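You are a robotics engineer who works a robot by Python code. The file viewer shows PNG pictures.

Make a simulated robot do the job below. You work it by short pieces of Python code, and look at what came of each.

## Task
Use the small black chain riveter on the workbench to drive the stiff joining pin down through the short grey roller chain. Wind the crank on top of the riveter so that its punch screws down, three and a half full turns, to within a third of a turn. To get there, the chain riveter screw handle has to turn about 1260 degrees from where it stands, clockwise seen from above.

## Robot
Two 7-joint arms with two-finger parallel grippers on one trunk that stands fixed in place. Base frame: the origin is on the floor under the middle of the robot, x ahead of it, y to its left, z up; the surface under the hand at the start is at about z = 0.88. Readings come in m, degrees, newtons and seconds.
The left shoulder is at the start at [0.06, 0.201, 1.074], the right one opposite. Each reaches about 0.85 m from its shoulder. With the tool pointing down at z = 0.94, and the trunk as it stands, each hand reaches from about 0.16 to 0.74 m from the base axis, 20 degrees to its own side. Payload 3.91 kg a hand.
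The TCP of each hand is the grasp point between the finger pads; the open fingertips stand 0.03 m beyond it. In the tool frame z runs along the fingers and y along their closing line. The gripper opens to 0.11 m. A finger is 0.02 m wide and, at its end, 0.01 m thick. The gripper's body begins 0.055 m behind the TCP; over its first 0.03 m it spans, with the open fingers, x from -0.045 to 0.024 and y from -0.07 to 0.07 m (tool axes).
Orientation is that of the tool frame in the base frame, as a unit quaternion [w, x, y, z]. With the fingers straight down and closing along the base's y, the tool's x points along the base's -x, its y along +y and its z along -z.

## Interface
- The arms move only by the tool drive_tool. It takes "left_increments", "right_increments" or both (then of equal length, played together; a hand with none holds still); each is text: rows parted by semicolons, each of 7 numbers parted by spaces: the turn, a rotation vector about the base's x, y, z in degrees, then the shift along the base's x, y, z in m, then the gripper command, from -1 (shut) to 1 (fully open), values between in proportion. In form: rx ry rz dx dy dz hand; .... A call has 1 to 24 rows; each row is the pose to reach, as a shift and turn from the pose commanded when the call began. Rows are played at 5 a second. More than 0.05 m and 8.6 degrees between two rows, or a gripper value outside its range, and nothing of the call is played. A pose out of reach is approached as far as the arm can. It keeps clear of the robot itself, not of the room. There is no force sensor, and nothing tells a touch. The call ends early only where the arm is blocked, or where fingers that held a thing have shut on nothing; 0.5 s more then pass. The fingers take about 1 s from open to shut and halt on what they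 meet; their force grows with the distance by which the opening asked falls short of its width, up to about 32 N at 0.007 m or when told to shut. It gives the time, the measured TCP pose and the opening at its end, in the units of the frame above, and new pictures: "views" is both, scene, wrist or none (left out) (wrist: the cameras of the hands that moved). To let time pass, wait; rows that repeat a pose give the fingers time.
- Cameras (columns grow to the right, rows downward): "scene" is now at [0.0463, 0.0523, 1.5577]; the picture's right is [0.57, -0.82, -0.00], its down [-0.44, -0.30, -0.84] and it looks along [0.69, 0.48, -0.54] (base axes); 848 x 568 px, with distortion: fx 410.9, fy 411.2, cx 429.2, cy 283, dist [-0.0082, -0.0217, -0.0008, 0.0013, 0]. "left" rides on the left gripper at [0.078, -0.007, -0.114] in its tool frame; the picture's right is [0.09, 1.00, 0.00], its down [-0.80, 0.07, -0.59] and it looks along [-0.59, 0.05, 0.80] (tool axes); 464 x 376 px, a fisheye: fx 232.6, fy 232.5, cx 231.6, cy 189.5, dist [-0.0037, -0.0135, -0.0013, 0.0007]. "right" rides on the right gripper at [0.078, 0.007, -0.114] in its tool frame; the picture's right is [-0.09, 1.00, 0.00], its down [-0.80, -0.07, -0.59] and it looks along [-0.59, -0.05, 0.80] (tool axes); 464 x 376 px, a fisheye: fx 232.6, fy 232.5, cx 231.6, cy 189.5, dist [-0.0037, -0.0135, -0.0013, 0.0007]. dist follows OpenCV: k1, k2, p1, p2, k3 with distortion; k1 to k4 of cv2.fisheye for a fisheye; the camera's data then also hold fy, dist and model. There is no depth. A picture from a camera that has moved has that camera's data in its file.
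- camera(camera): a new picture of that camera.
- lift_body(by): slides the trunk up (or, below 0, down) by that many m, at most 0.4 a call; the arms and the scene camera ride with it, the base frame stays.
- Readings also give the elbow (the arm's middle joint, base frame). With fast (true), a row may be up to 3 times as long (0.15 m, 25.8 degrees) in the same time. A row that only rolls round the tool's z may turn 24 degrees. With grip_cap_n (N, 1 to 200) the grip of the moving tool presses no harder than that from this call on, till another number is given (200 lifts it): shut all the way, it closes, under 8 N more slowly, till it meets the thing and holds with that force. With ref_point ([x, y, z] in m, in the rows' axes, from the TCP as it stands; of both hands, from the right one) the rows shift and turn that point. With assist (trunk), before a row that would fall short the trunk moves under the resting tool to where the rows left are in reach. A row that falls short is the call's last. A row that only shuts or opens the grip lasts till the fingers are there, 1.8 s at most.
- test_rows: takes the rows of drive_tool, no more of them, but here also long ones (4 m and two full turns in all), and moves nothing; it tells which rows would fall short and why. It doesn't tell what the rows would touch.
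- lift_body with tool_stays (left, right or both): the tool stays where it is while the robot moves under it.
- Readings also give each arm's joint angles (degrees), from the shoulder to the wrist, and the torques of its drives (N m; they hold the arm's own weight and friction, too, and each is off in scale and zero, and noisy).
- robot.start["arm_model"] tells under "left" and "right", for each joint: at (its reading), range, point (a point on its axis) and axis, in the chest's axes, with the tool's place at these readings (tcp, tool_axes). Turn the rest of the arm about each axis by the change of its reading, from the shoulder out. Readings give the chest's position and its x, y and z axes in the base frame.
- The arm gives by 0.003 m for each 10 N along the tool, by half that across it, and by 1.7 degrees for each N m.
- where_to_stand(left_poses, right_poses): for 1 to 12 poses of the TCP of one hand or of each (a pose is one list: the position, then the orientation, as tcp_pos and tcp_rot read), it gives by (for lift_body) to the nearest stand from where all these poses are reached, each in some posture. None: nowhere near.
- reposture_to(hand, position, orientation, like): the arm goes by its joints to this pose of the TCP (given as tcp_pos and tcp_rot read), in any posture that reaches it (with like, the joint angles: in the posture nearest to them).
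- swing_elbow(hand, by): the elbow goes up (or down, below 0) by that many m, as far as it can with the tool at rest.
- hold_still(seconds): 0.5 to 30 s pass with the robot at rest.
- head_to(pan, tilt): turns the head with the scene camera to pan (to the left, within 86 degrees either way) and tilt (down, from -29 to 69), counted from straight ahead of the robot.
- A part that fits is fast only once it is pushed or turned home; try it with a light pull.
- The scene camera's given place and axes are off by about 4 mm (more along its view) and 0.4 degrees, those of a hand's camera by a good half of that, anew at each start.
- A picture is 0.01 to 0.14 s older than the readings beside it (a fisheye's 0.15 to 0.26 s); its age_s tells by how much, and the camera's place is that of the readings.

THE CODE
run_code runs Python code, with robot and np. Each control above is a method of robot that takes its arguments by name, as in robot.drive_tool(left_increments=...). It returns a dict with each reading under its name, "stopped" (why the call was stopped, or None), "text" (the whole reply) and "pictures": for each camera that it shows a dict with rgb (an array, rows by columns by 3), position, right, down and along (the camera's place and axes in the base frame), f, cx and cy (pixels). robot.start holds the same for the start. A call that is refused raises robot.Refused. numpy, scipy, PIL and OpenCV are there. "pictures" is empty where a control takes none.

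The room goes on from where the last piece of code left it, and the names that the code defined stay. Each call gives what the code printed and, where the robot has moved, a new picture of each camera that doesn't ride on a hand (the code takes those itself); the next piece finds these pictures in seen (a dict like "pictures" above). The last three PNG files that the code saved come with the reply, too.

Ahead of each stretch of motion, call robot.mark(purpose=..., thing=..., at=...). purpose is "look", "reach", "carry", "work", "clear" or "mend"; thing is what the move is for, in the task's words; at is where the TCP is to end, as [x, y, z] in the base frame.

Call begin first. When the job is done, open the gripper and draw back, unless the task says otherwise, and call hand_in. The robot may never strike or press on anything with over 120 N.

Request:
begin()

```text
The code runs in /workdir/runs/start0.
clock: 0.0
left_tcp_pos: [0.3153, 0.3153, 1.3299]
left_tcp_rot: [-0.001, 0.0, 1.0, 0.0]
left_opening: 0.1099
left_joint angles: [75.9, -14.6, 63.2, 68.4, -7.1, 113.5, -16.0]
left_joint torques: [-1.42, -4.27, 0.79, -6.6, 0.05, 0.08, 0.01]
left_elbow: [0.0406, 0.2368, 1.4091]
right_tcp_pos: [0.3773, -0.006, 1.2874]
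right_tcp_rot: [-0.001, -0.001, 1.0, 0.0]
right_opening: 0.11
right_joint angles: [-36.6, 25.5, 15.6, 61.3, -20.0, 109.1, 47.6]
right_joint torques: [-2.74, -8.07, 1.97, -6.23, 0.07, 0.01, 0.01]
right_elbow: [0.1782, -0.2241, 1.3883]
trunk travel left (down, up): [-0.518, 0.072]
chest position: [0.0019, 0.0002, 1.0747]
chest axes: [[1.0, 0.0004, -0.0012], [-0.0004, 1.0, -0.0005], [0.0012, 0.0005, 1.0]]
head pan, tilt: [34.7, 32.3]
at 0 s; pictures: scene
```

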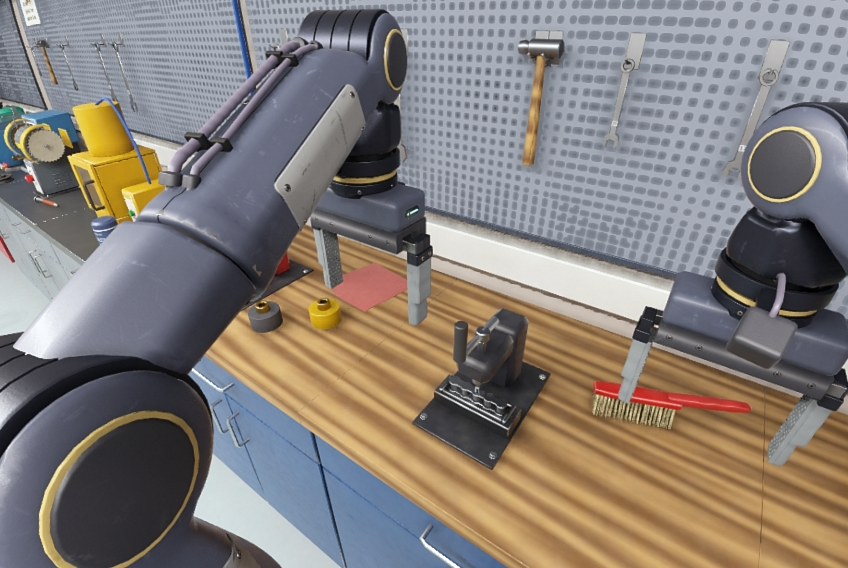

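```python
from PIL import Image
import cv2, json
s=robot.start
print(s.keys())
print(s['arm_model'])
for k,v in s['pictures'].items():
    print(k,{a:b for a,b in v.items() if a!='rgb'})
def save(p,name,box=None,sc=1):
    im=Image.fromarray(p['rgb'])
    if box: im=im.crop(box)
    if sc!=1: im=im.resize((int(im.width*sc),int(im.height*sc)),Image.LANCZOS)
    im.save(name)
P0=s['pictures']['scene']
save(P0,'s0.png',(400,290,570,480),5)
L0=robot.camera(camera='left')['pictures']['left']
R0=robot.camera(camera='right')['pictures']['right']
print({a:b for a,b in L0.items() if a!='rgb'})
print({a:b for a,b in R0.items() if a!='rgb'})
save(L0,'l0.png',sc=2); save(R0,'r0.png',sc=2)
```

```text
dict_keys(['stopped', 'text', 'clock', 'left_tcp_pos', 'left_tcp_rot', 'left_opening', 'left_joint angles', 'left_joint torques', 'left_elbow', 'right_tcp_pos', 'right_tcp_rot', 'right_opening', 'right_joint angles', 'right_joint torques', 'right_elbow', 'trunk travel left (down, up)', 'chest position', 'chest axes', 'head pan, tilt', 'pictures', 'arm_model'])
{'left': {'at': [75.88, -14.63, 63.23, 68.44, -7.09, 113.51, -15.96], 'range': [[-129.0, 129.0], [-84.0, 118.0], [-147.0, 147.0], [2.0, 152.0], [-164.0, 164.0], [-115.0, 115.0], [-172.0, 172.0]], 'point': [[0.0589, 0.1457, -0.1508], [0.0587, 0.2008, 0.0004], [0.0523, 0.2111, 0.1011], [0.0375, 0.235, 0.336], [0.1254, 0.2602, 0.376], [0.3124, 0.3137, 0.4609], [0.3125, 0.3138, 0.3909]], 'axis': [[-0.0011, 0.3424, 0.9396], [-0.9697, 0.2292, -0.0847], [0.0628, -0.1011, -0.9929], [-0.2259, 0.9676, -0.1128], [-0.881, -0.2523, -0.4002], [-0.2754, 0.9613, 0.0003], [-0.0013, -0.0006, 1.0]], 'slides': [False, False, False, False, False, False, False], 'tcp': [0.3126, 0.3139, 0.2559], 'tool_axes': [[-1.0, -0.0004, -0.0013], [-0.0004, 1.0, 0.0006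], [0.0013, 0.0006, -1.0]]}, 'right': {'at': [-36.61, 25.55, 15.56, 61.34, -20.04, 109.09, 47.55], 'range': [[-129.0, 129.0], [-84.0, 118.0], [-147.0, 147.0], [2.0, 152.0], [-164.0, 164.0], [-115.0, 115.0], [-172.0, 172.0]], 'point': [[0.0589, -0.1467, -0.151], [0.0587, -0.202, 0.0002], [0.0937, -0.2089, 0.0951], [0.1754, -0.225, 0.3166], [0.239, -0.1554, 0.3494], [0.3743, -0.0076, 0.419], [0.3743, -0.0075, 0.349]], 'axis': [[0.0011, 0.3434, -0.9392], [-0.5967, 0.7539, 0.2749], [0.3451, -0.0683, 0.9361], [-0.7691, 0.551, 0.3237], [0.6375, 0.6971, 0.3281], [-0.7379, 0.6749, 0.0], [0.0008, 0.0009, -1.0]], 'slides': [False, False, False, False, False, False, False], 'tcp': [0.3744, -0.0074, 0.214], 'tool_axes': [[-1.0, -0.0001, -0.0008], [-0.0001, 1.0, 0.0009], [0.0008, 0.0009, -1.0]]}}
scene {'position': array([0.0463, 0.0523, 1.5577]), 'right': array([ 5.695e-01, -8.220e-01, -2.000e-04]), 'down': array([-0.4403, -0.3048, -0.8445]), 'along': array([ 0.6941,  0.4811, -0.5355]), 'f': 410.9, 'cx': 429.2, 'cy': 283.0, 'fy': 411.2, 'dist': array([-0.0082, -0.0217, -0.0008,  0.0013,  0.    ]), 'model': 'radial', 'age_s': 0.079}
right {'position': array([3.009e-01, 5.000e-04, 1.398e+00]), 'right': array([ 8.760e-02,  9.962e-01, -6.000e-04]), 'down': array([ 0.8026, -0.0701,  0.5924]), 'along': array([ 0.5901, -0.0524, -0.8056]), 'f': 232.6, 'cx': 231.6, 'cy': 189.5, 'fy': 232.5, 'dist': array([-0.0037, -0.0135, -0.0013,  0.0007]), 'model': 'fisheye', 'age_s': 0.224}
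left {'position': array([0.238 , 0.3086, 1.4425]), 'right': array([-9.000e-02,  9.959e-01, -1.000e-04]), 'down': array([0.8024, 0.0726, 0.5924]), 'along': array([ 0.5901,  0.0533, -0.8057]), 'f': 232.6, 'cx': 231.6, 'cy': 189.5, 'fy': 232.5, 'dist': array([-0.0037, -0.0135, -0.0013,  0.0007]), 'model': 'fisheye', 'age_s': 0.232}
{'position': array([0.238 , 0.3086, 1.4425]), 'right': array([-9.000e-02,  9.959e-01, -1.000e-04]), 'down': array([0.8024, 0.0726, 0.5924]), 'along': array([ 0.5901,  0.0533, -0.8057]), 'f': 232.6, 'cx': 231.6, 'cy': 189.5, 'fy': 232.5, 'dist': array([-0.0037, -0.0135, -0.0013,  0.0007]), 'model': 'fisheye', 'age_s': 0.232}
{'position': array([3.009e-01, 5.000e-04, 1.398e+00]), 'right': array([ 8.760e-02,  9.962e-01, -6.000e-04]), 'down': array([ 0.8026, -0.0701,  0.5924]), 'along': array([ 0.5901, -0.0524, -0.8056]), 'f': 232.6, 'cx': 231.6, 'cy': 189.5, 'fy': 232.5, 'dist': array([-0.0037, -0.0135, -0.0013,  0.0007]), 'model': 'fisheye', 'age_s': 0.224}
at 0 s; pictures: s0.png, l0.png, r0.png
```

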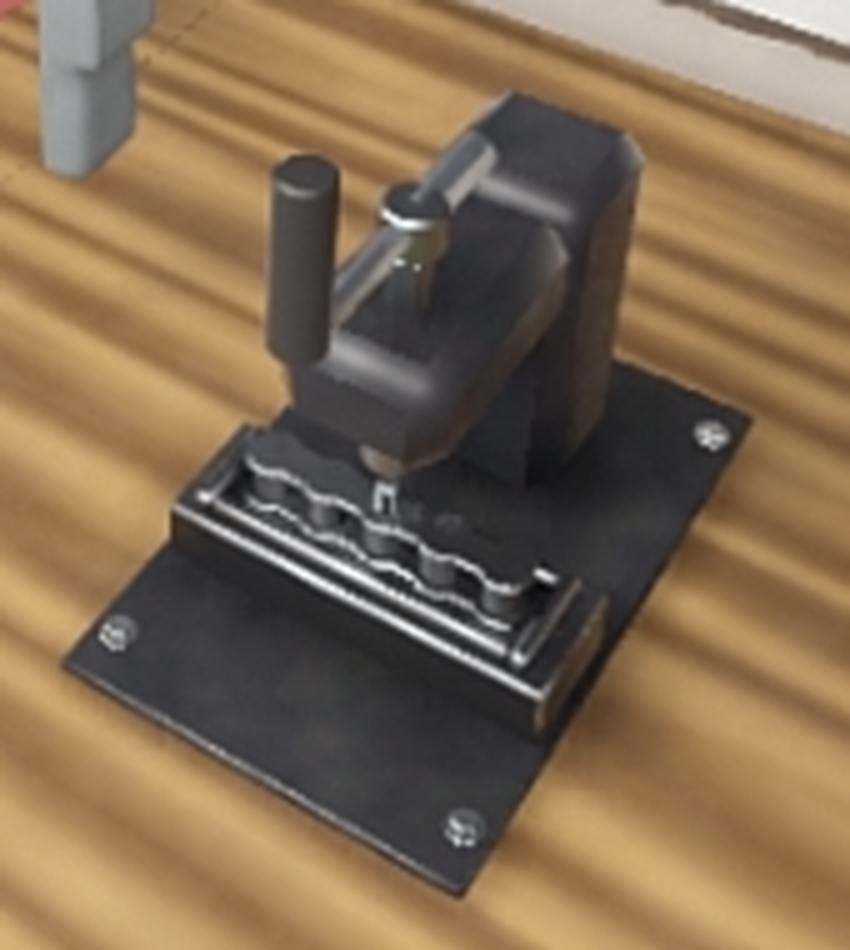

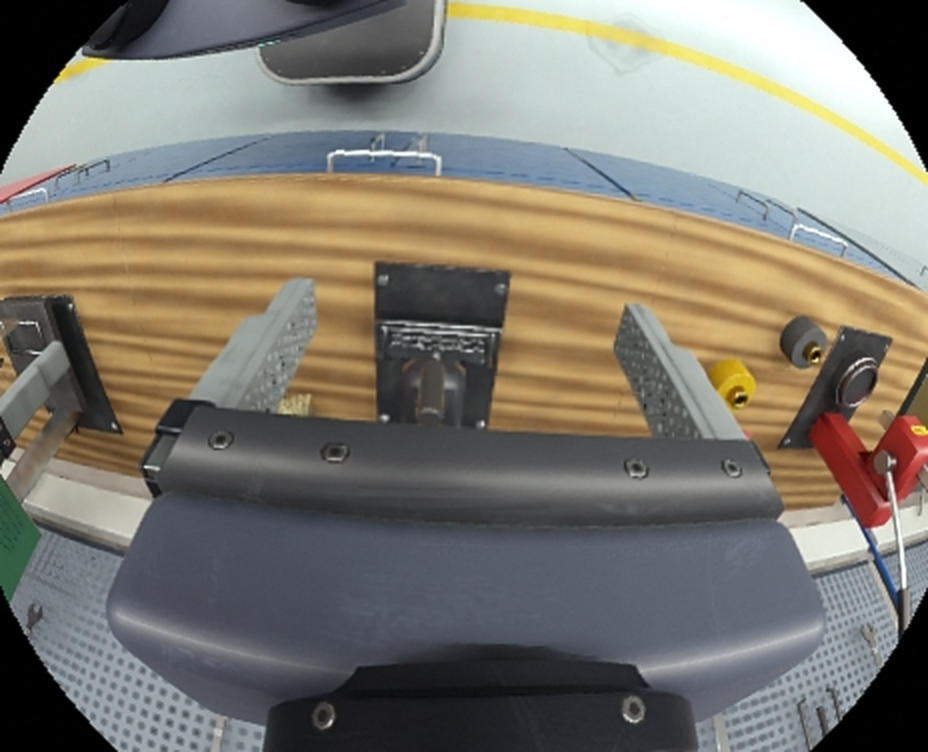

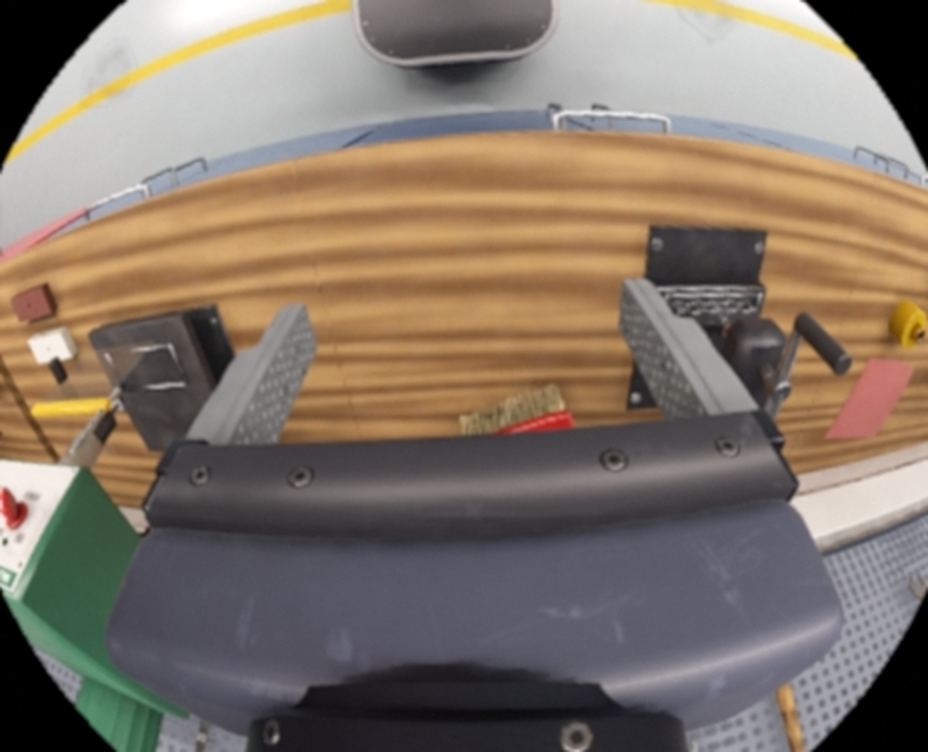

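```python
def ray(p,u,v):
    K=np.array([[p['f'],0,p['cx']],[0,p['fy'],p['cy']],[0,0,1.]])
    pt=np.array([[[u,v]]],float)
    if p['model']=='fisheye': q=cv2.fisheye.undistortPoints(pt,K,np.array(p['dist'],float))[0,0]
    else: q=cv2.undistortPoints(pt,K,np.array(p['dist'],float))[0,0]
    d=p['right']*q[0]+p['down']*q[1]+p['along']
    return np.array(p['position']),d/np.linalg.norm(d)
def proj(p,X):
    X=np.atleast_2d(np.array(X,float))-p['position']
    C=np.stack([X@p['right'],X@p['down'],X@p['along']],1)
    K=np.array([[p['f'],0,p['cx']],[0,p['fy'],p['cy']],[0,0,1.]])
    if p['model']=='fisheye': q=cv2.fisheye.projectPoints(C[:,None,:],np.zeros(3),np.zeros(3),K,np.array(p['dist'],float))[0]
    else: q=cv2.projectPoints(C[:,None,:],np.zeros(3),np.zeros(3),K,np.array(p['dist'],float))[0]
    return q[:,0,:]
def tri(obs):
    A=np.zeros((3,3));b=np.zeros(3)
    for p,u,v in obs:
        o,d=ray(p,u,v);M=np.eye(3)-np.outer(d,d);A+=M;b+=M@o
    X=np.linalg.solve(A,b)
    return X,[np.round(proj(p,X)[0]-[u,v],1) for p,u,v in obs]
def onz(p,u,v,z):
    o,d=ray(p,u,v);return o+d*(z-o[2])/d[2]
from PIL import ImageDraw
def zoom(p,name,box,sc,pts=None,step=10):
    im=Image.fromarray(p['rgb']).crop(box)
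    im=im.resize((im.width*sc,im.height*sc),Image.BICUBIC)
    a=np.asarray(im).astype(float)/255
    im=Image.fromarray((a**0.7*255).astype(np.uint8))
    d=ImageDraw.Draw(im)
    for u in range((box[0]//step+1)*step,box[2],step):
        x=(u-box[0]+.5)*sc; d.line([x,0,x,8],fill='cyan'); d.text((x+2,8),str(u),fill='cyan')
    for v in range((box[1]//step+1)*step,box[3],step):
        y=(v-box[1]+.5)*sc; d.line([0,y,8,y],fill='cyan'); d.text((10,y-4),str(v),fill='cyan')
    if pts is not None:
        for u,v in proj(p,pts):
            x=(u-box[0]+.5)*sc;y=(v-box[1]+.5)*sc
            d.ellipse([x-1.5,y-1.5,x+1.5,y+1.5],fill='red')
    im.save(name)
zoom(P0,'a.png',(440,300,540,400),10)
zoom(L0,'b.png',(175,120,275,220),10)
zoom(R0,'c.png',(310,105,435,215),8)
```

```text
at 0 s; pictures: a.png, b.png, c.png
```

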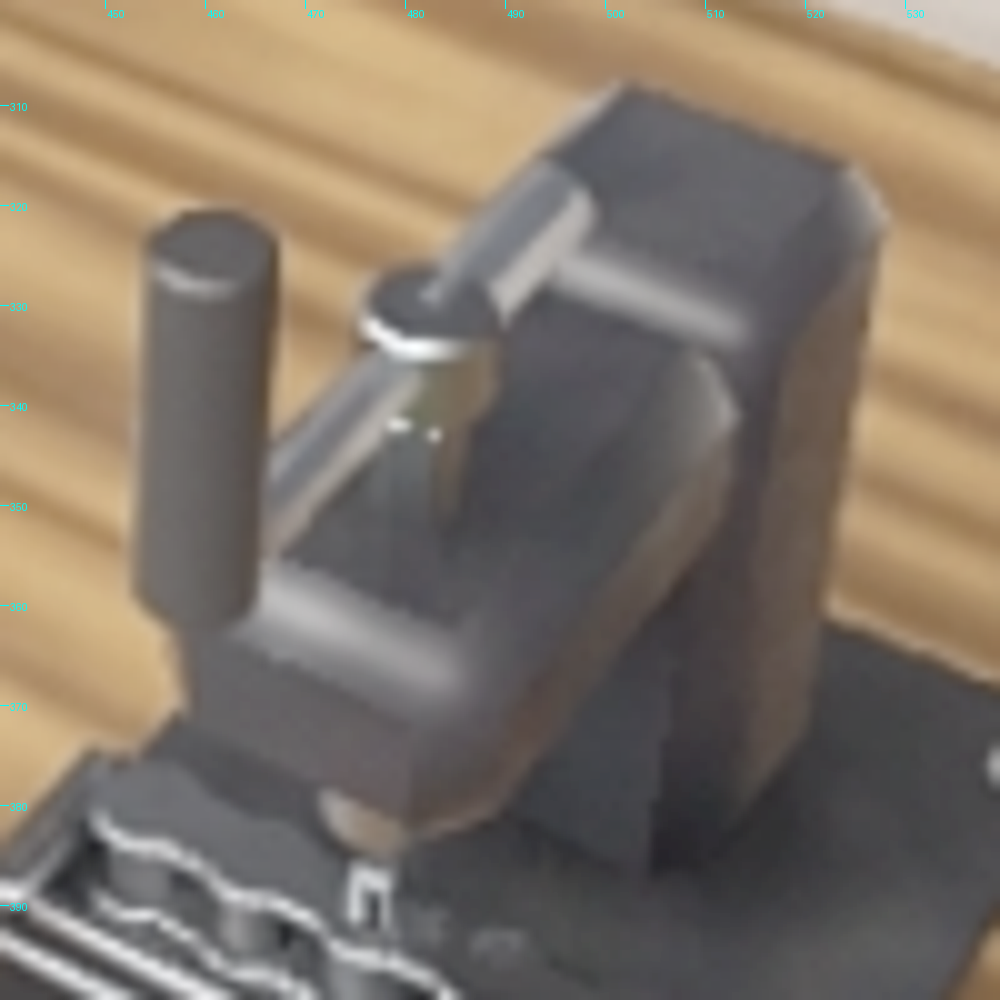

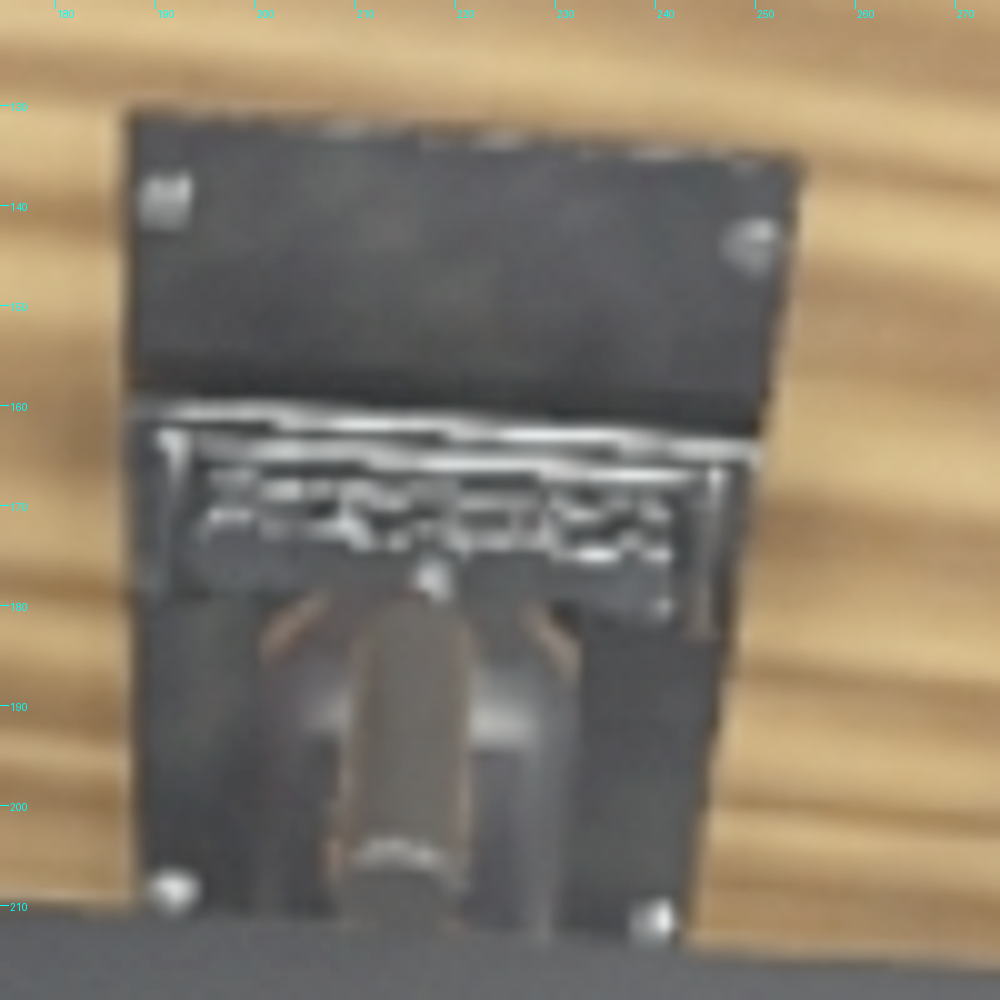

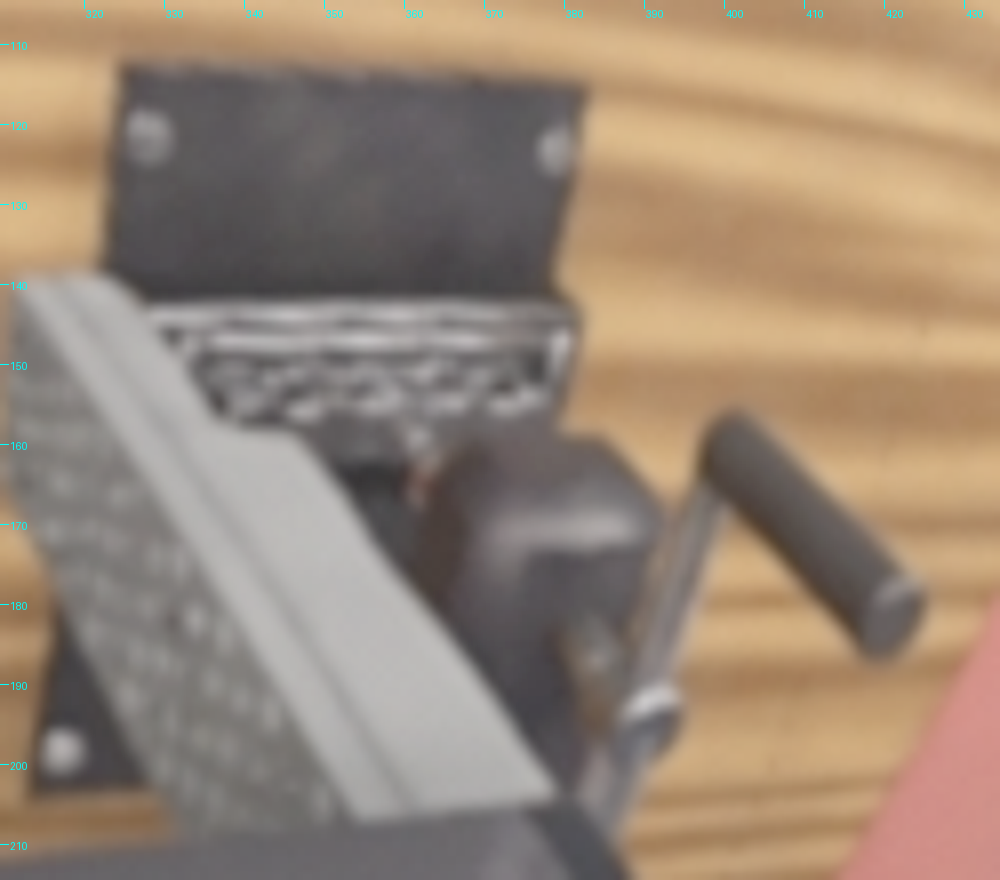

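```python
np.set_printoptions(precision=4,suppress=True)
print('screw near right',tri([(P0,492.1,455.3),(L0,191,139.5),(R0,328.2,121.6)]))
print('screw near left',tri([(P0,423.1,416.3),(L0,249.7,144),(R0,379,123)]))
print('screw far right',tri([(P0,541.7,376.5),(L0,191.8,208.3),(R0,317.4,198.1)]))
print('knob top',tri([(P0,460.7,324.5),(R0,420.5,182)]), tri([(P0,460.7,324.5),(R0,420.5,182),(L0,214.5,209)]))
print('knob bot',tri([(P0,459,358.5),(R0,401,160.5)]))
print('hub top',tri([(P0,482.5,330.5),(R0,390.7,194.5)]))
print('pin',tri([(P0,476.6,387),(R0,361.8,159),(L0,217.7,177.5)]))
```

```text
screw near right (array([0.4962, 0.2232, 0.8809]), [array([-0.1,  1.7]), array([-0.2,  0.3]), array([0.8, 0.7])])
screw near left (array([0.4972, 0.38  , 0.8799]), [array([0. , 1.6]), array([-0.1,  0.4]), array([0.7, 0.6])])
screw far right (array([0.7406, 0.2237, 0.8775]), [array([0.1, 2.2]), array([-0.1,  0.4]), array([0.9, 1. ])])
knob top (array([0.4948, 0.3029, 1.1533]), [array([-0.1,  1.4]), array([0.6, 1.2])]) (array([0.4944, 0.3031, 1.1527]), [array([-0.3,  1.8]), array([0.6, 0.8]), array([-0.1,  0.8])])
knob bot (array([0.491 , 0.3005, 1.0868]), [array([0. , 0.8]), array([0.4, 0.6])])
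hub top (array([0.5687, 0.2992, 1.0924]), [array([-0.1,  1.8]), array([0.7, 1.4])])
pin (array([0.57  , 0.302 , 0.9453]), [array([-0.3,  2.5]), array([1. , 0.9]), array([-0.3,  0.9])])
at 0 s; pictures: none, as the robot has not moved
```

```python
from scipy.spatial.transform import Rotation as Rot
p0=np.array(s['left_tcp_pos'])
def fmt(rows): return '; '.join(' '.join('%.5f'%x for x in r) for r in rows)
C=np.array([0.570,0.301]);R=0.077
for tilt in (0,10,20,30,40):
    rows=[[0,-tilt,0,*(np.array([0.493,0.302,1.21])-p0),0.]]
    for a in np.arange(180,-181-180,-30):
        q=np.array([C[0]+R*np.cos(np.radians(a)),C[1]+R*np.sin(np.radians(a)),1.135])
        rows.append([0,-tilt,0,*(q-p0),0])
    r=robot.test_rows(left_increments=fmt(rows))
    print(tilt,r['text'])
```

```text
0 every row is in reach
10 every row is in reach
20 every row is in reach
30 every row is in reach
40 every row is in reach
at 0 s; pictures: scene
```

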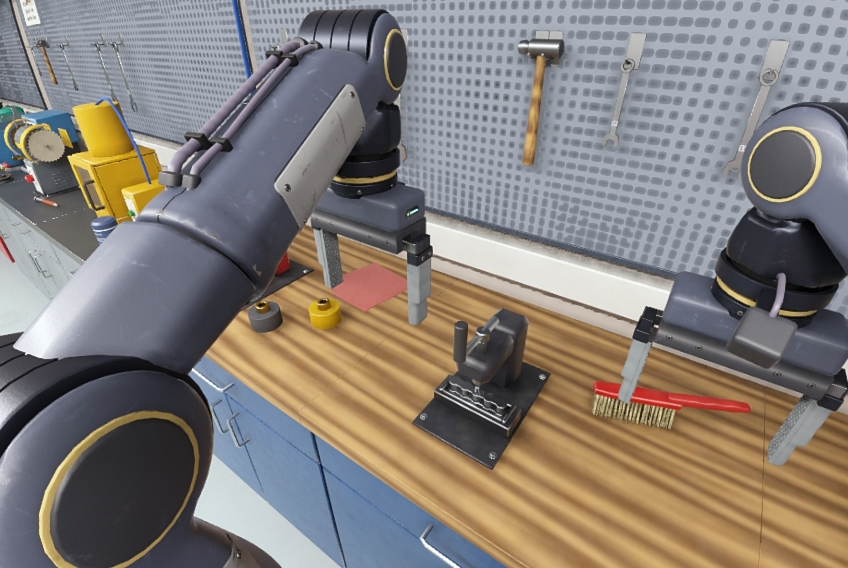

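```python
def g(op): return op/0.11*2-1
def sm(t): return 3*t*t-2*t**3
tilt=30
zt=np.array([np.sin(np.radians(tilt)),0,-np.cos(np.radians(tilt))])
G=np.array([0.493,0.302,1.133])
pre=G-0.07*zt
robot.mark(purpose='reach',thing='chain riveter crank handle',at=G.tolist())
n=9
rows=[[0,-tilt*sm(i/n),0,*((pre-p0)*sm(i/n)),g(0.11-0.05*sm(i/n))] for i in range(1,n+1)]
r1=robot.drive_tool(left_increments=fmt(rows),views='both')
cmd=pre.copy()
print(r1['text'])
L1=r1['pictures']['left'];P1=r1['pictures']['scene']
R1=robot.camera(camera='right')['pictures']['right']
save(L1,'l1.png',sc=2);save(R1,'r1.png',sc=2)
```

```text
clock: 3.1
left_tcp_pos: [0.4571, 0.3026, 1.1932]
left_tcp_rot: [0.258, 0.0, 0.966, -0.002]
left_opening: 0.0591
left_joint angles: [75.7, -10.0, 67.4, 97.5, -6.0, 53.9, -9.2]
left_joint torques: [-2.19, -5.33, 1.14, -7.33, 0.2, -0.47, -0.02]
left_elbow: [0.0459, 0.2614, 1.4075]
right_tcp_pos: [0.3769, -0.0064, 1.2878]
right_tcp_rot: [-0.002, -0.001, 1.0, 0.0]
right_opening: 0.11
right_joint angles: [-36.6, 25.5, 15.6, 61.3, -20.0, 109.2, 47.5]
right_joint torques: [-2.68, -8.21, 2.11, -6.05, 0.03, -0.02, 0.04]
right_elbow: [0.1782, -0.2241, 1.3883]
left joints allow a turn about the tool's z of: [170.0, -230.0]
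trunk travel left (down, up): [-0.518, 0.072]
chest position: [0.002, 0.0002, 1.0747]
chest axes: [[1.0, 0.0, -0.0013], [0.0, 1.0, -0.0006], [0.0013, 0.0006, 1.0]]
head pan, tilt: [34.7, 32.3]
at 3 s; pictures: scene, l1.png, r1.png
```

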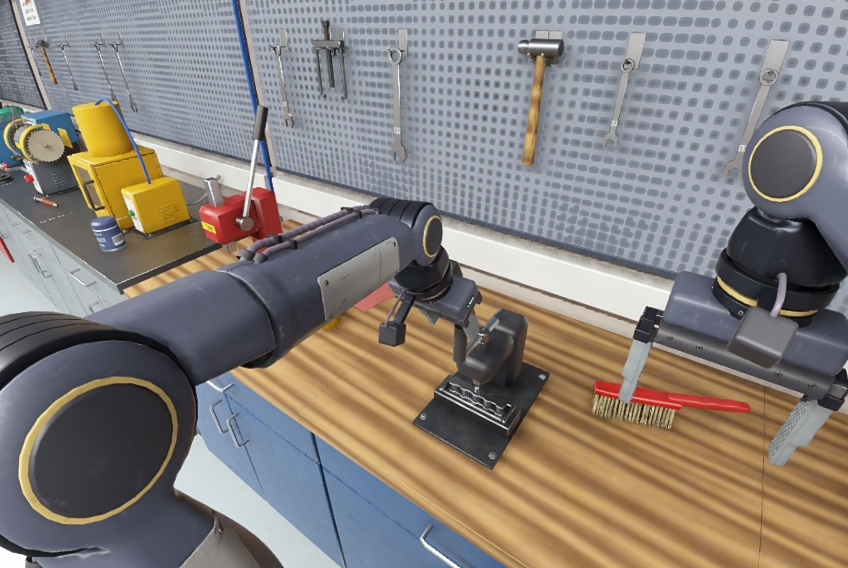

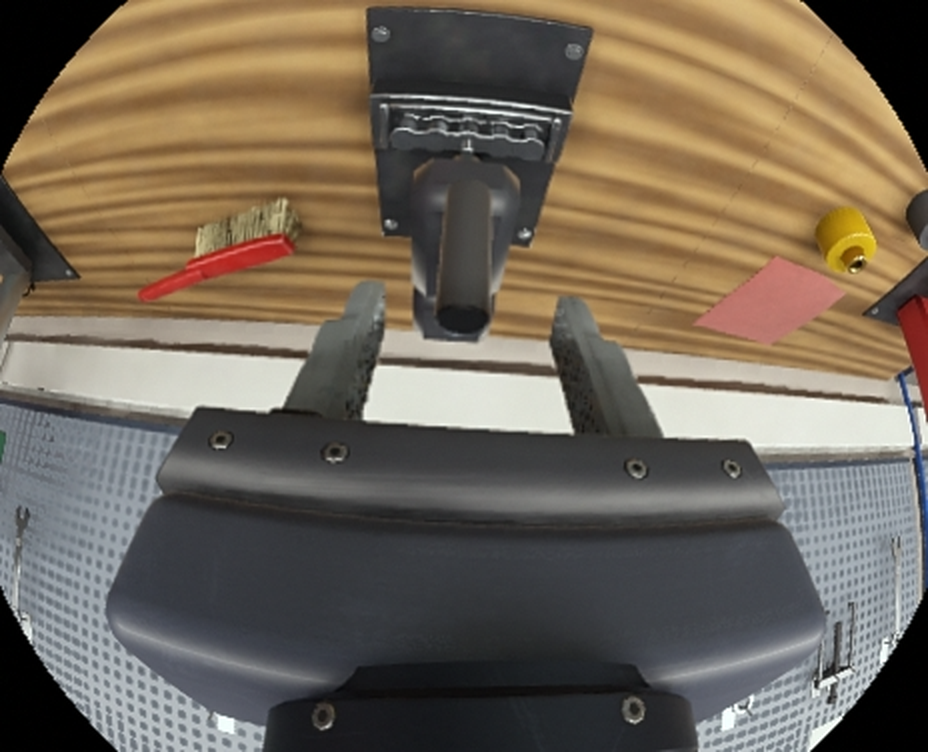

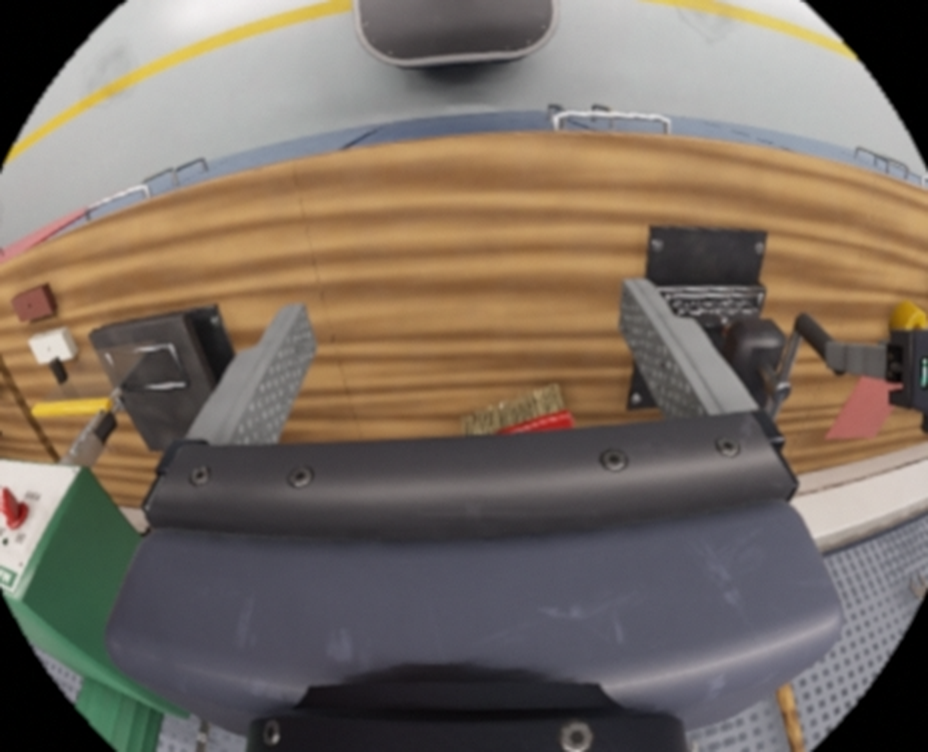

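```python
def tool(r):
    q=r['left_tcp_rot'];return np.array(r['left_tcp_pos']),Rot.from_quat([q[1],q[2],q[3],q[0]]).as_matrix()
def tips(r):
    p,M=tool(r);o=r['left_opening']/2
    return np.array([p+M@np.array([x,sg*(o+y),0.03]) for sg in(-1,1) for x in(-.01,.01) for y in(0,.01)])
zoom(L1,'a.png',(175,0,305,130),8)
zoom(L1,'b.png',(170,75,300,185),8,pts=np.vstack([tips(r1),[[0.493,0.302,1.153],[0.57,0.301,1.092]]]))
zoom(P1,'c.png',(405,290,555,475),6,pts=tips(r1))
```

```text
at 3 s; pictures: a.png, b.png, c.png
```

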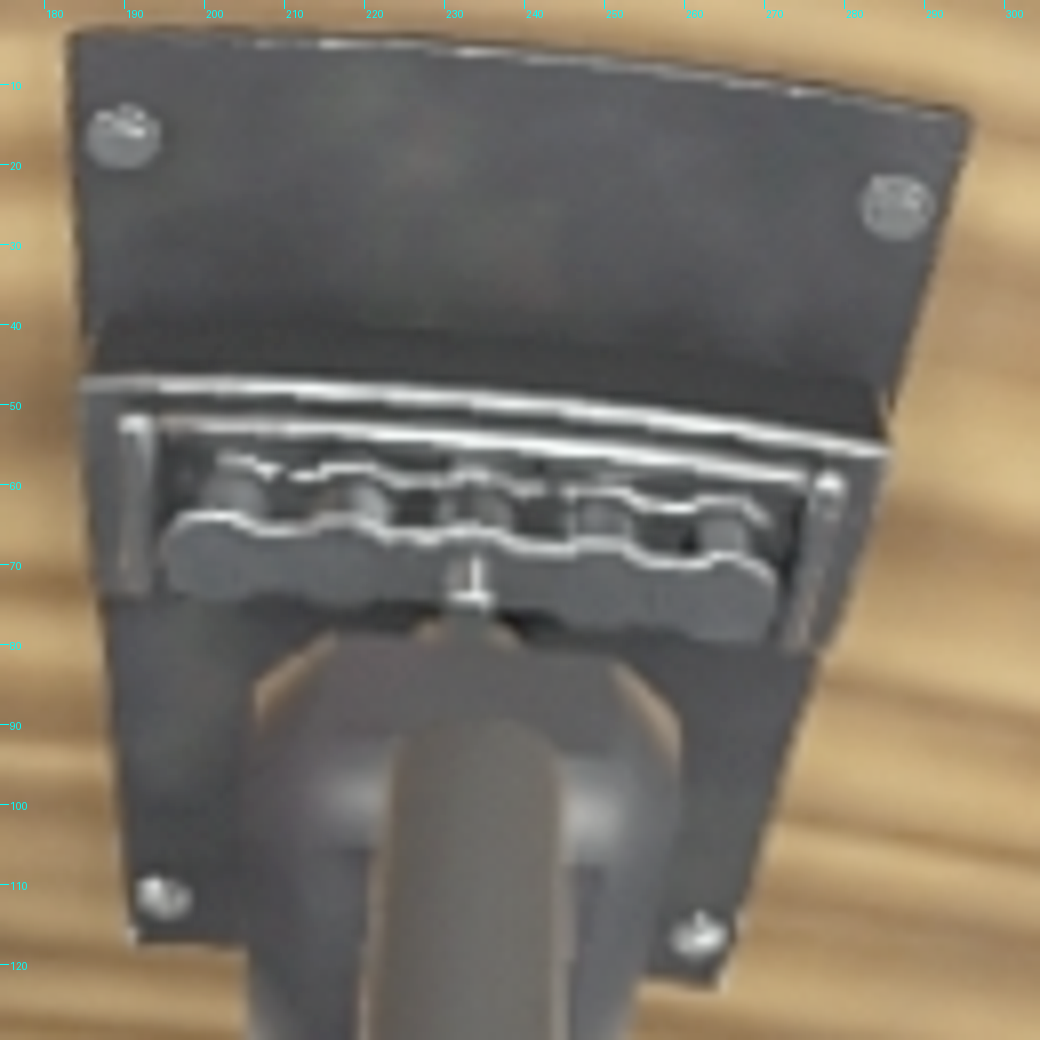

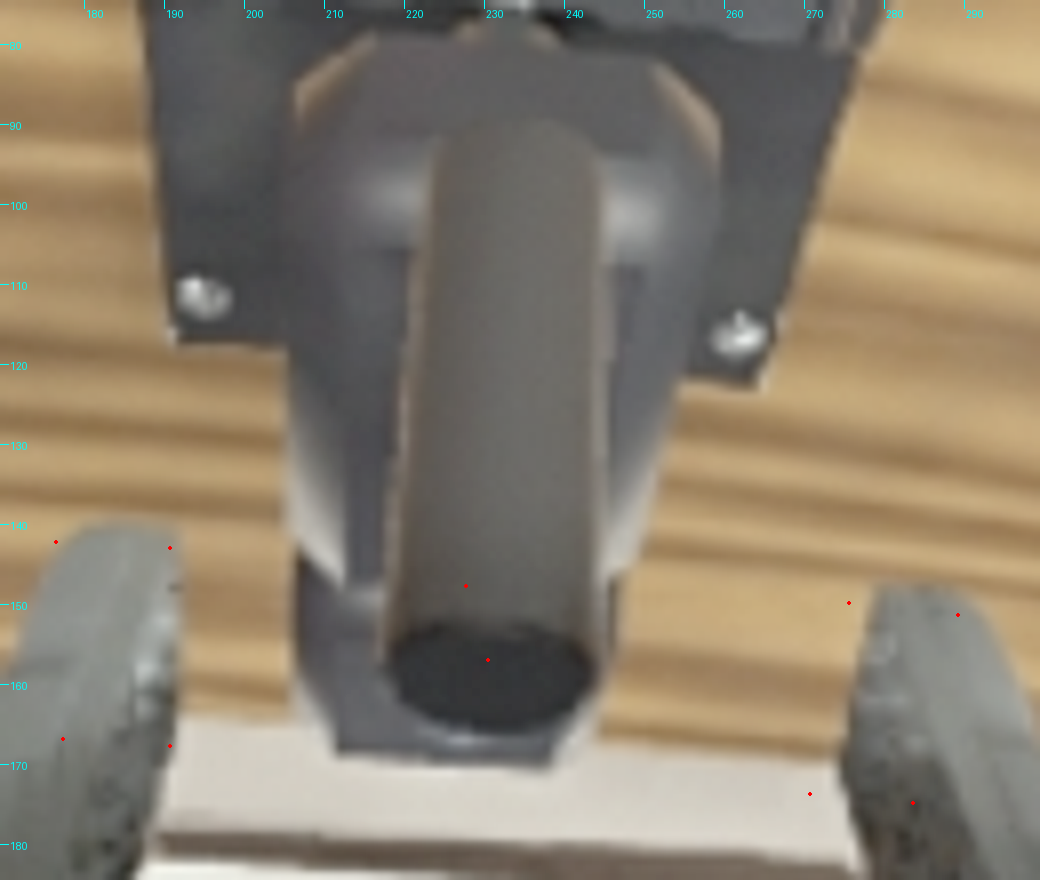

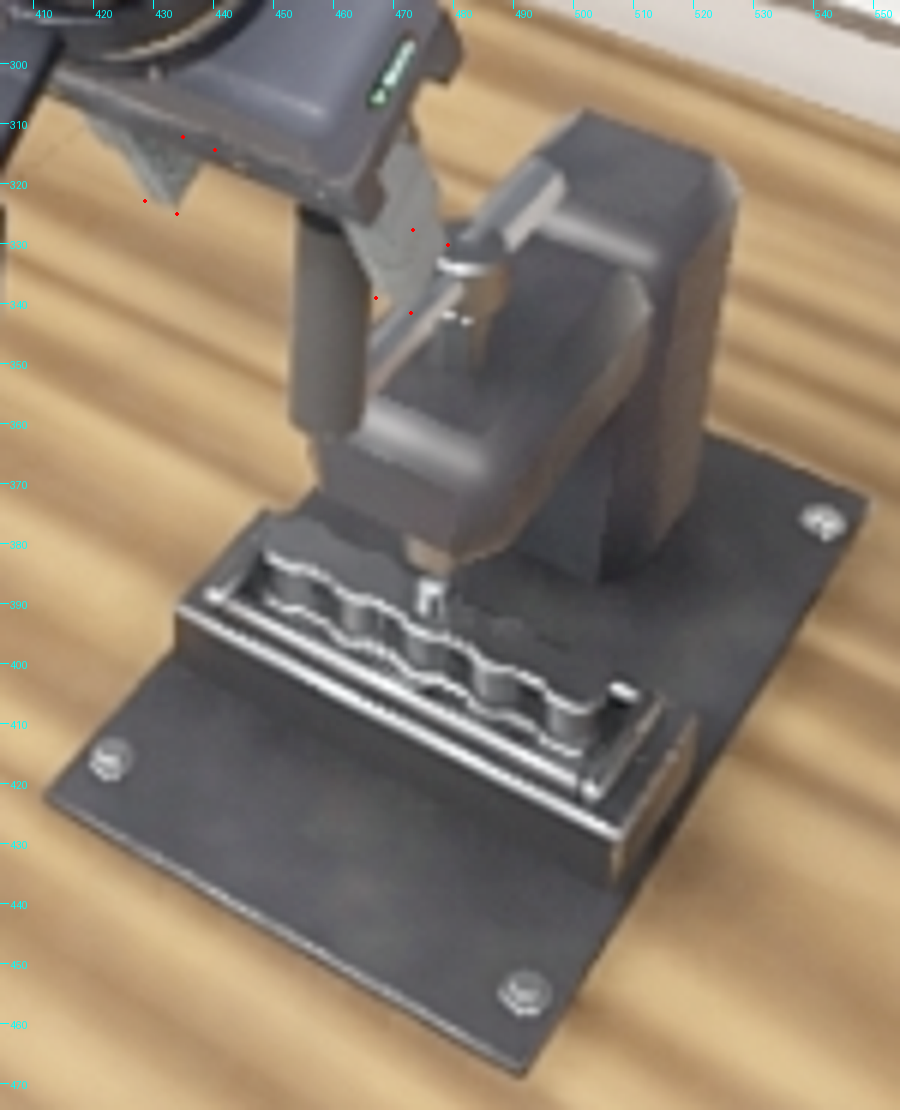

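```python
from scipy.optimize import least_squares
def adj(p,e):
    B=np.stack([p['right'],p['down'],p['along']],1)
    B2=B@Rot.from_rotvec(e[3:]).as_matrix()
    q=dict(p);q['position']=p['position']+B@e[:3];q['right'],q['down'],q['along']=B2.T
    return q
obs=[('S',P0,'s1',491.8,455.0),('L',L0,'s1',191,139.7),('R',R0,'s1',328.2,121.6),('L',L1,'s1',189.9,16.5),
('S',P0,'s2',422.8,416.2),('L',L0,'s2',249.7,144),('R',R0,'s2',379,123),('L',L1,'s2',286.5,25.3),
('S',P0,'s3',541.7,376.4),('L',L0,'s3',191.8,208.3),('R',R0,'s3',317.4,198.1),('L',L1,'s3',194.9,111.6),
('L',L0,'s4',239.8,211.3),('L',L1,'s4',261.8,116.3),
('S',P0,'kt',460.7,324.5),('R',R0,'kt',420.5,182),('L',L1,'kt',230.6,158.8),
('S',P0,'kb',459,358.3),('R',R0,'kb',401.3,160.5),('L',L1,'kb',234.2,97.5),
('S',P0,'hub',482.5,330.6),('R',R0,'hub',390.7,194.6),
('S',P0,'pin',476.6,386.2),('R',R0,'pin',361.9,160),('L',L1,'pin',233.4,75.3),('L',L0,'pin',217.6,178.3)]
def pts(x):
    d={'s1':x[18:21],'s2':x[21:24],'s3':x[24:27],'s4':x[27:30]}
    d['kt']=np.array([x[30],x[31],x[32]]);d['kb']=np.array([x[30],x[31],x[33]])
    d['hub']=np.array([x[34],x[35],x[36]]);d['pin']=np.array([x[34],x[35],x[37]])
    return d
T1=tips(r1)
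def res(x):
    E={'S':x[0:6],'L':x[6:12],'R':x[12:18]};d=pts(x);o=[]
    for c,p,k,u,v in obs: o+=list((proj(adj(p,E[c]),d[k])[0]-[u,v])/0.4)
    o+=list(E['S'][:3]/0.003)+list(E['S'][3:]/0.005)
    for c in 'LR': o+=list(E[c][:3]/0.0018)+list(E[c][3:]/0.0035)
    zs=np.array([d[k][2] for k in('s1','s2','s3','s4')]);o+=list((zs-zs.mean())/0.0003)
    q=proj(adj(L1,E['L']),T1[[2,6]]);o.append((q[:,0].mean()-(192.3+278.7)/2)/0.6)
    q=proj(adj(P1,E['S']),T1[[6]])[0];o+=list((q-[433.5,324.3])/1.0)
    return np.array(o)
x0=np.r_[np.zeros(18),.496,.223,.88,.497,.38,.88,.74,.223,.88,.74,.38,.88,.493,.302,1.153,1.087,.57,.301,1.092,.945]
f=least_squares(res,x0,x_scale=0.001);X=f.x
sd=np.sqrt(np.diag(np.linalg.inv(f.jac.T@f.jac)))
print(f.cost,X[:18].reshape(3,6));print(pts(X));print(sd[30:]);print(np.round(f.fun[:2*len(obs)]*.4,1))
print('R',np.linalg.norm(X[30:32]-X[34:36]))
ES,EL,ER=X[0:6],X[6:12],X[12:18]
```

```text
14.257106956967998 [[-0.002  -0.0006  0.0014 -0.0047  0.0028 -0.0015]
 [-0.0013  0.0006 -0.0002 -0.0009 -0.0026  0.0016]
 [ 0.0003  0.0002 -0.0008 -0.0031  0.004  -0.0003]]
{'s1': array([0.4939, 0.2218, 0.8864]), 's2': array([0.4939, 0.3771, 0.8864]), 's3': array([0.7337, 0.2213, 0.8864]), 's4': array([0.732 , 0.3761, 0.8864]), 'kt': array([0.4901, 0.3003, 1.1574]), 'kb': array([0.4901, 0.3003, 1.0874]), 'hub': array([0.5678, 0.2996, 1.093 ]), 'pin': array([0.5678, 0.2996, 0.9525])}
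[0.0017 0.0005 0.0014 0.0019 0.0023 0.0009 0.0021 0.0028]
[ 0.2 -0.1 -0.1 -0.2  0.  -0.   0.2  0.   0.2 -0.3  0.1 -0.2  0.2 -0.2
 -0.1 -0.   0.1  0.2 -0.2  0.2  0.2  0.4  0.2 -0.3 -0.   0.2  0.  -0.1
 -0.   0.   0.5 -0.2 -0.1 -0.1 -0.2 -0.4 -0.9 -0.2  0.   0.2 -0.5  0.2
 -0.1  0.5  0.2  0.4  0.3 -0.1 -0.1  0.  -0.1  0.4]
R 0.07766764601628152
at 3 s; pictures: none, as the robot has not moved
```

```python
G=np.array([0.491,0.300,1.138])
robot.mark(purpose='reach',thing='chain riveter crank handle',at=G.tolist())
n=5
rows=[[0,0,0,*((G-cmd)*sm(i/n)),g(0.06-0.015*sm(i/n))] for i in range(1,n+1)]
rows.append([0,0,0,*(G-cmd),-1])
r2=robot.drive_tool(left_increments=fmt(rows),views='both',grip_cap_n=25)
cmd=G.copy()
print(r2['text'])
L2=r2['pictures']['left'];P2=r2['pictures']['scene']
R2=robot.camera(camera='right')['pictures']['right']
save(L2,'l.png',sc=2);zoom(R2,'r.png',(330,105,464,215),7);zoom(P2,'c.png',(405,270,555,455),5)
```

```text
clock: 5.8
left_tcp_pos: [0.4888, 0.3, 1.1373]
left_tcp_rot: [0.256, -0.001, 0.967, 0.0]
left_opening: 0.0213
left_joint angles: [66.9, 11.9, 75.1, 100.2, -40.7, 52.7, 18.1]
left_joint torques: [-3.22, -8.49, 4.69, -6.14, 0.46, -0.83, -0.08]
left_elbow: [0.0846, 0.3768, 1.3642]
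right_tcp_pos: [0.3771, -0.0055, 1.2873]
right_tcp_rot: [-0.001, -0.001, 1.0, -0.001]
right_opening: 0.11
right_joint angles: [-36.6, 25.5, 15.6, 61.4, -20.0, 109.1, 47.6]
right_joint torques: [-2.71, -8.18, 2.06, -6.39, 0.07, -0.06, 0.03]
right_elbow: [0.1782, -0.2241, 1.3883]
left joints allow a turn about the tool's z of: [210.0, -160.0]
trunk travel left (down, up): [-0.518, 0.072]
chest position: [0.0013, 0.0026, 1.0724]
chest axes: [[1.0, 0.0001, -0.0013], [-0.0001, 1.0, -0.001], [0.0013, 0.001, 1.0]]
head pan, tilt: [34.7, 32.3]
at 6 s; pictures: scene, l.png, r.png, c.png
```

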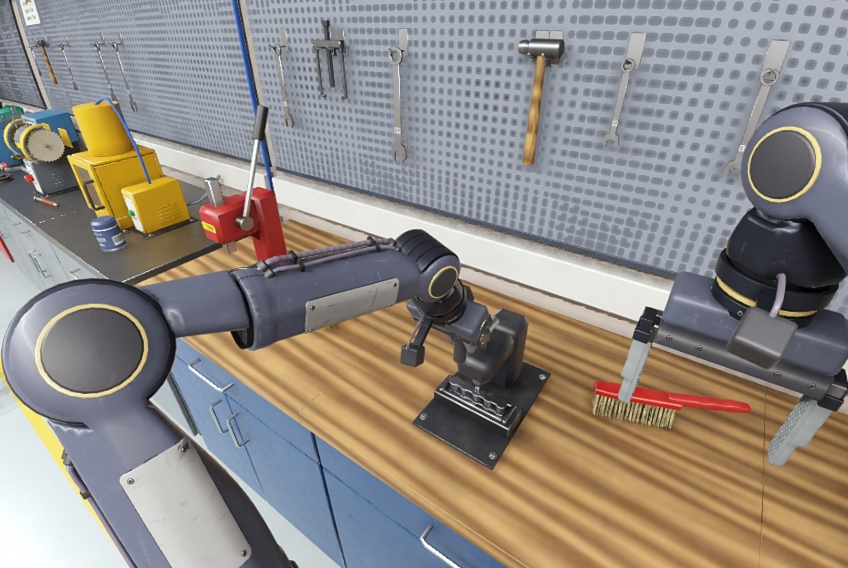

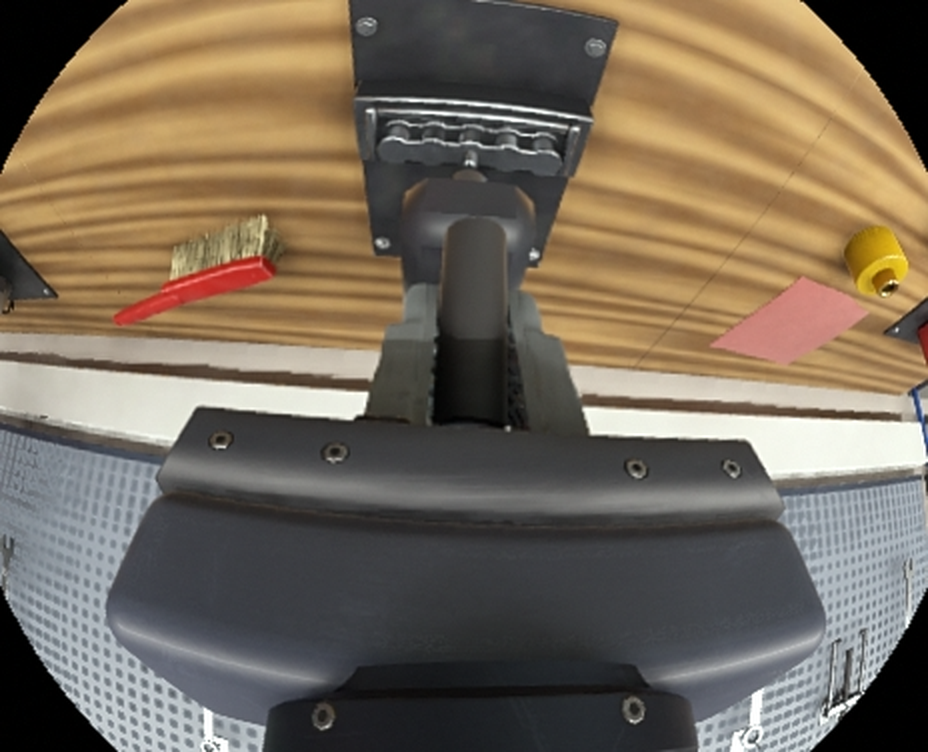

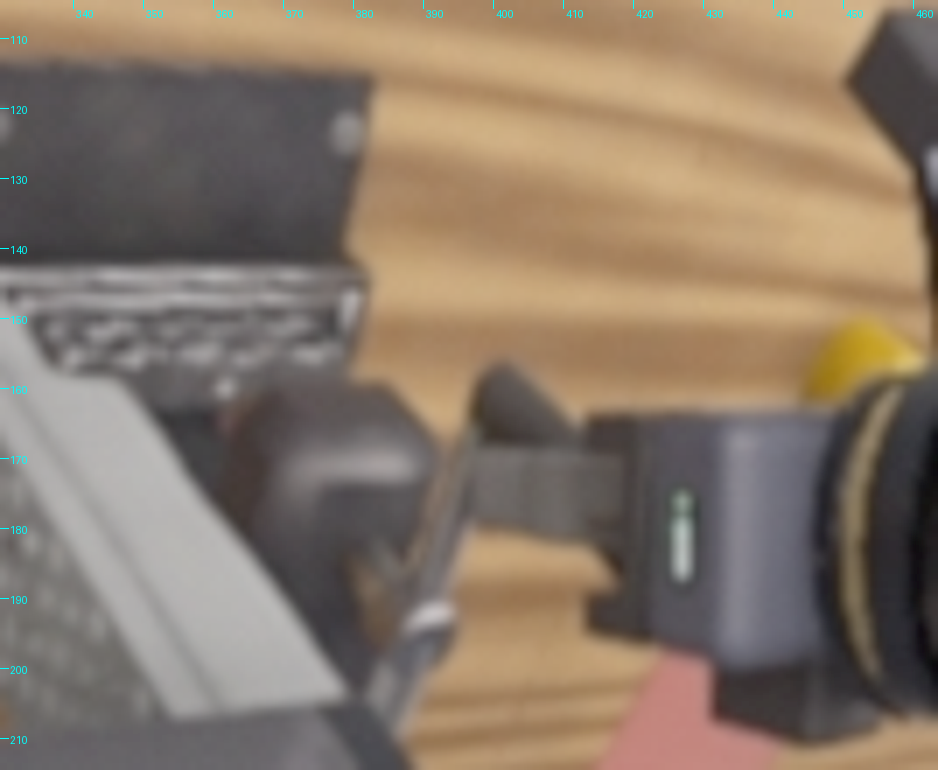

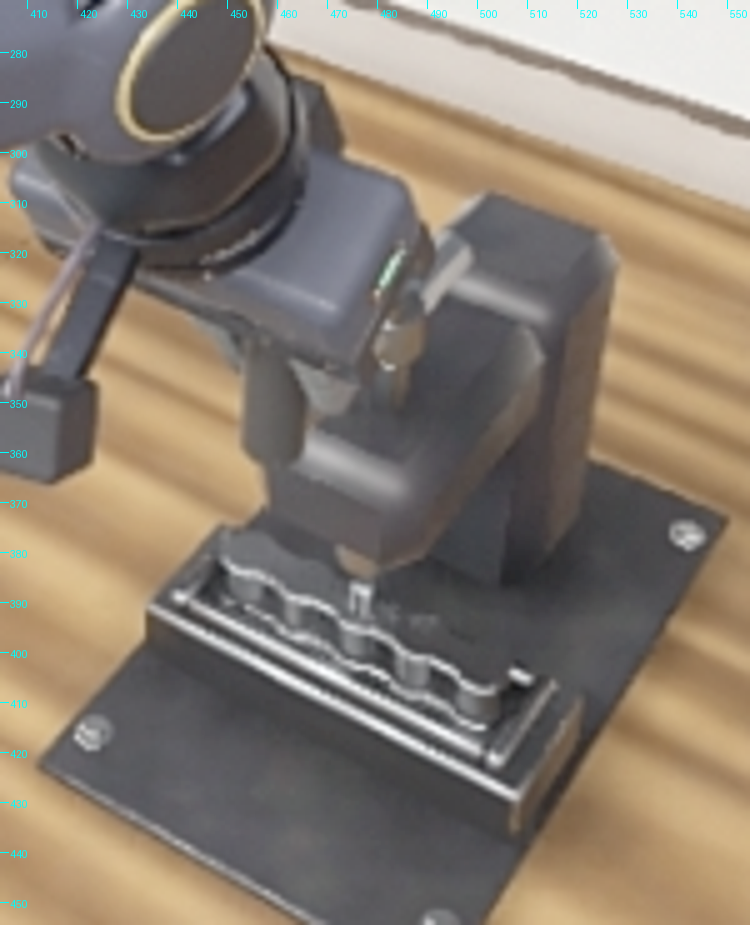

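```python
R=0.0777
a0=np.radians(179.6)
Cc=G[:2]-R*np.array([np.cos(a0),np.sin(a0)])
pitch=0.0025
def pos(th):
    a=a0-np.radians(th)
    return np.array([Cc[0]+R*np.cos(a),Cc[1]+R*np.sin(a),G[2]-pitch*th/360])
log=[]
def wind(ths):
    global cmd
    robot.mark(purpose='work',thing='chain riveter crank handle',at=pos(ths[-1]).tolist())
    rows=[[0,0,0,*(pos(t)-cmd),-1] for t in ths]
    r=robot.drive_tool(left_increments=fmt(rows),views='both')
    cmd=pos(ths[-1])
    r['pictures']['right']=robot.camera(camera='right')['pictures']['right']
    log.append((ths[-1],cmd.copy(),r))
    print(ths[-1],'stopped',r['stopped'],'cmd',cmd,'err',np.array(r['left_tcp_pos'])-cmd)
    for k in('clock','left_tcp_rot','left_opening','left_joint angles','left_joint torques','chest position'): print('  ',k,r[k])
    return r
r3=wind([6,17,29,41,53,65,77,86,90])
L3,P3,R3=[r3['pictures'][k] for k in('left','scene','right')]
save(L3,'l.png',sc=2);zoom(R3,'r.png',(330,105,464,215),7);zoom(P3,'c.png',(405,250,555,435),5)
```

```text
90 stopped None cmd [0.5692 0.3772 1.1374] err [-0.002   0.002  -0.0006]
   clock 8.0
   left_tcp_rot [0.256, 0.001, 0.967, 0.0]
   left_opening 0.0216
   left_joint angles [54.4, 29.3, 66.5, 78.7, -51.7, 62.8, 10.5]
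   left_joint torques [-5.0, -11.77, 6.11, -4.19, 0.93, -0.78, 0.2]
   chest position [0.0008, 0.0009, 1.0746]
at 8 s; pictures: scene, l.png, r.png, c.png
```

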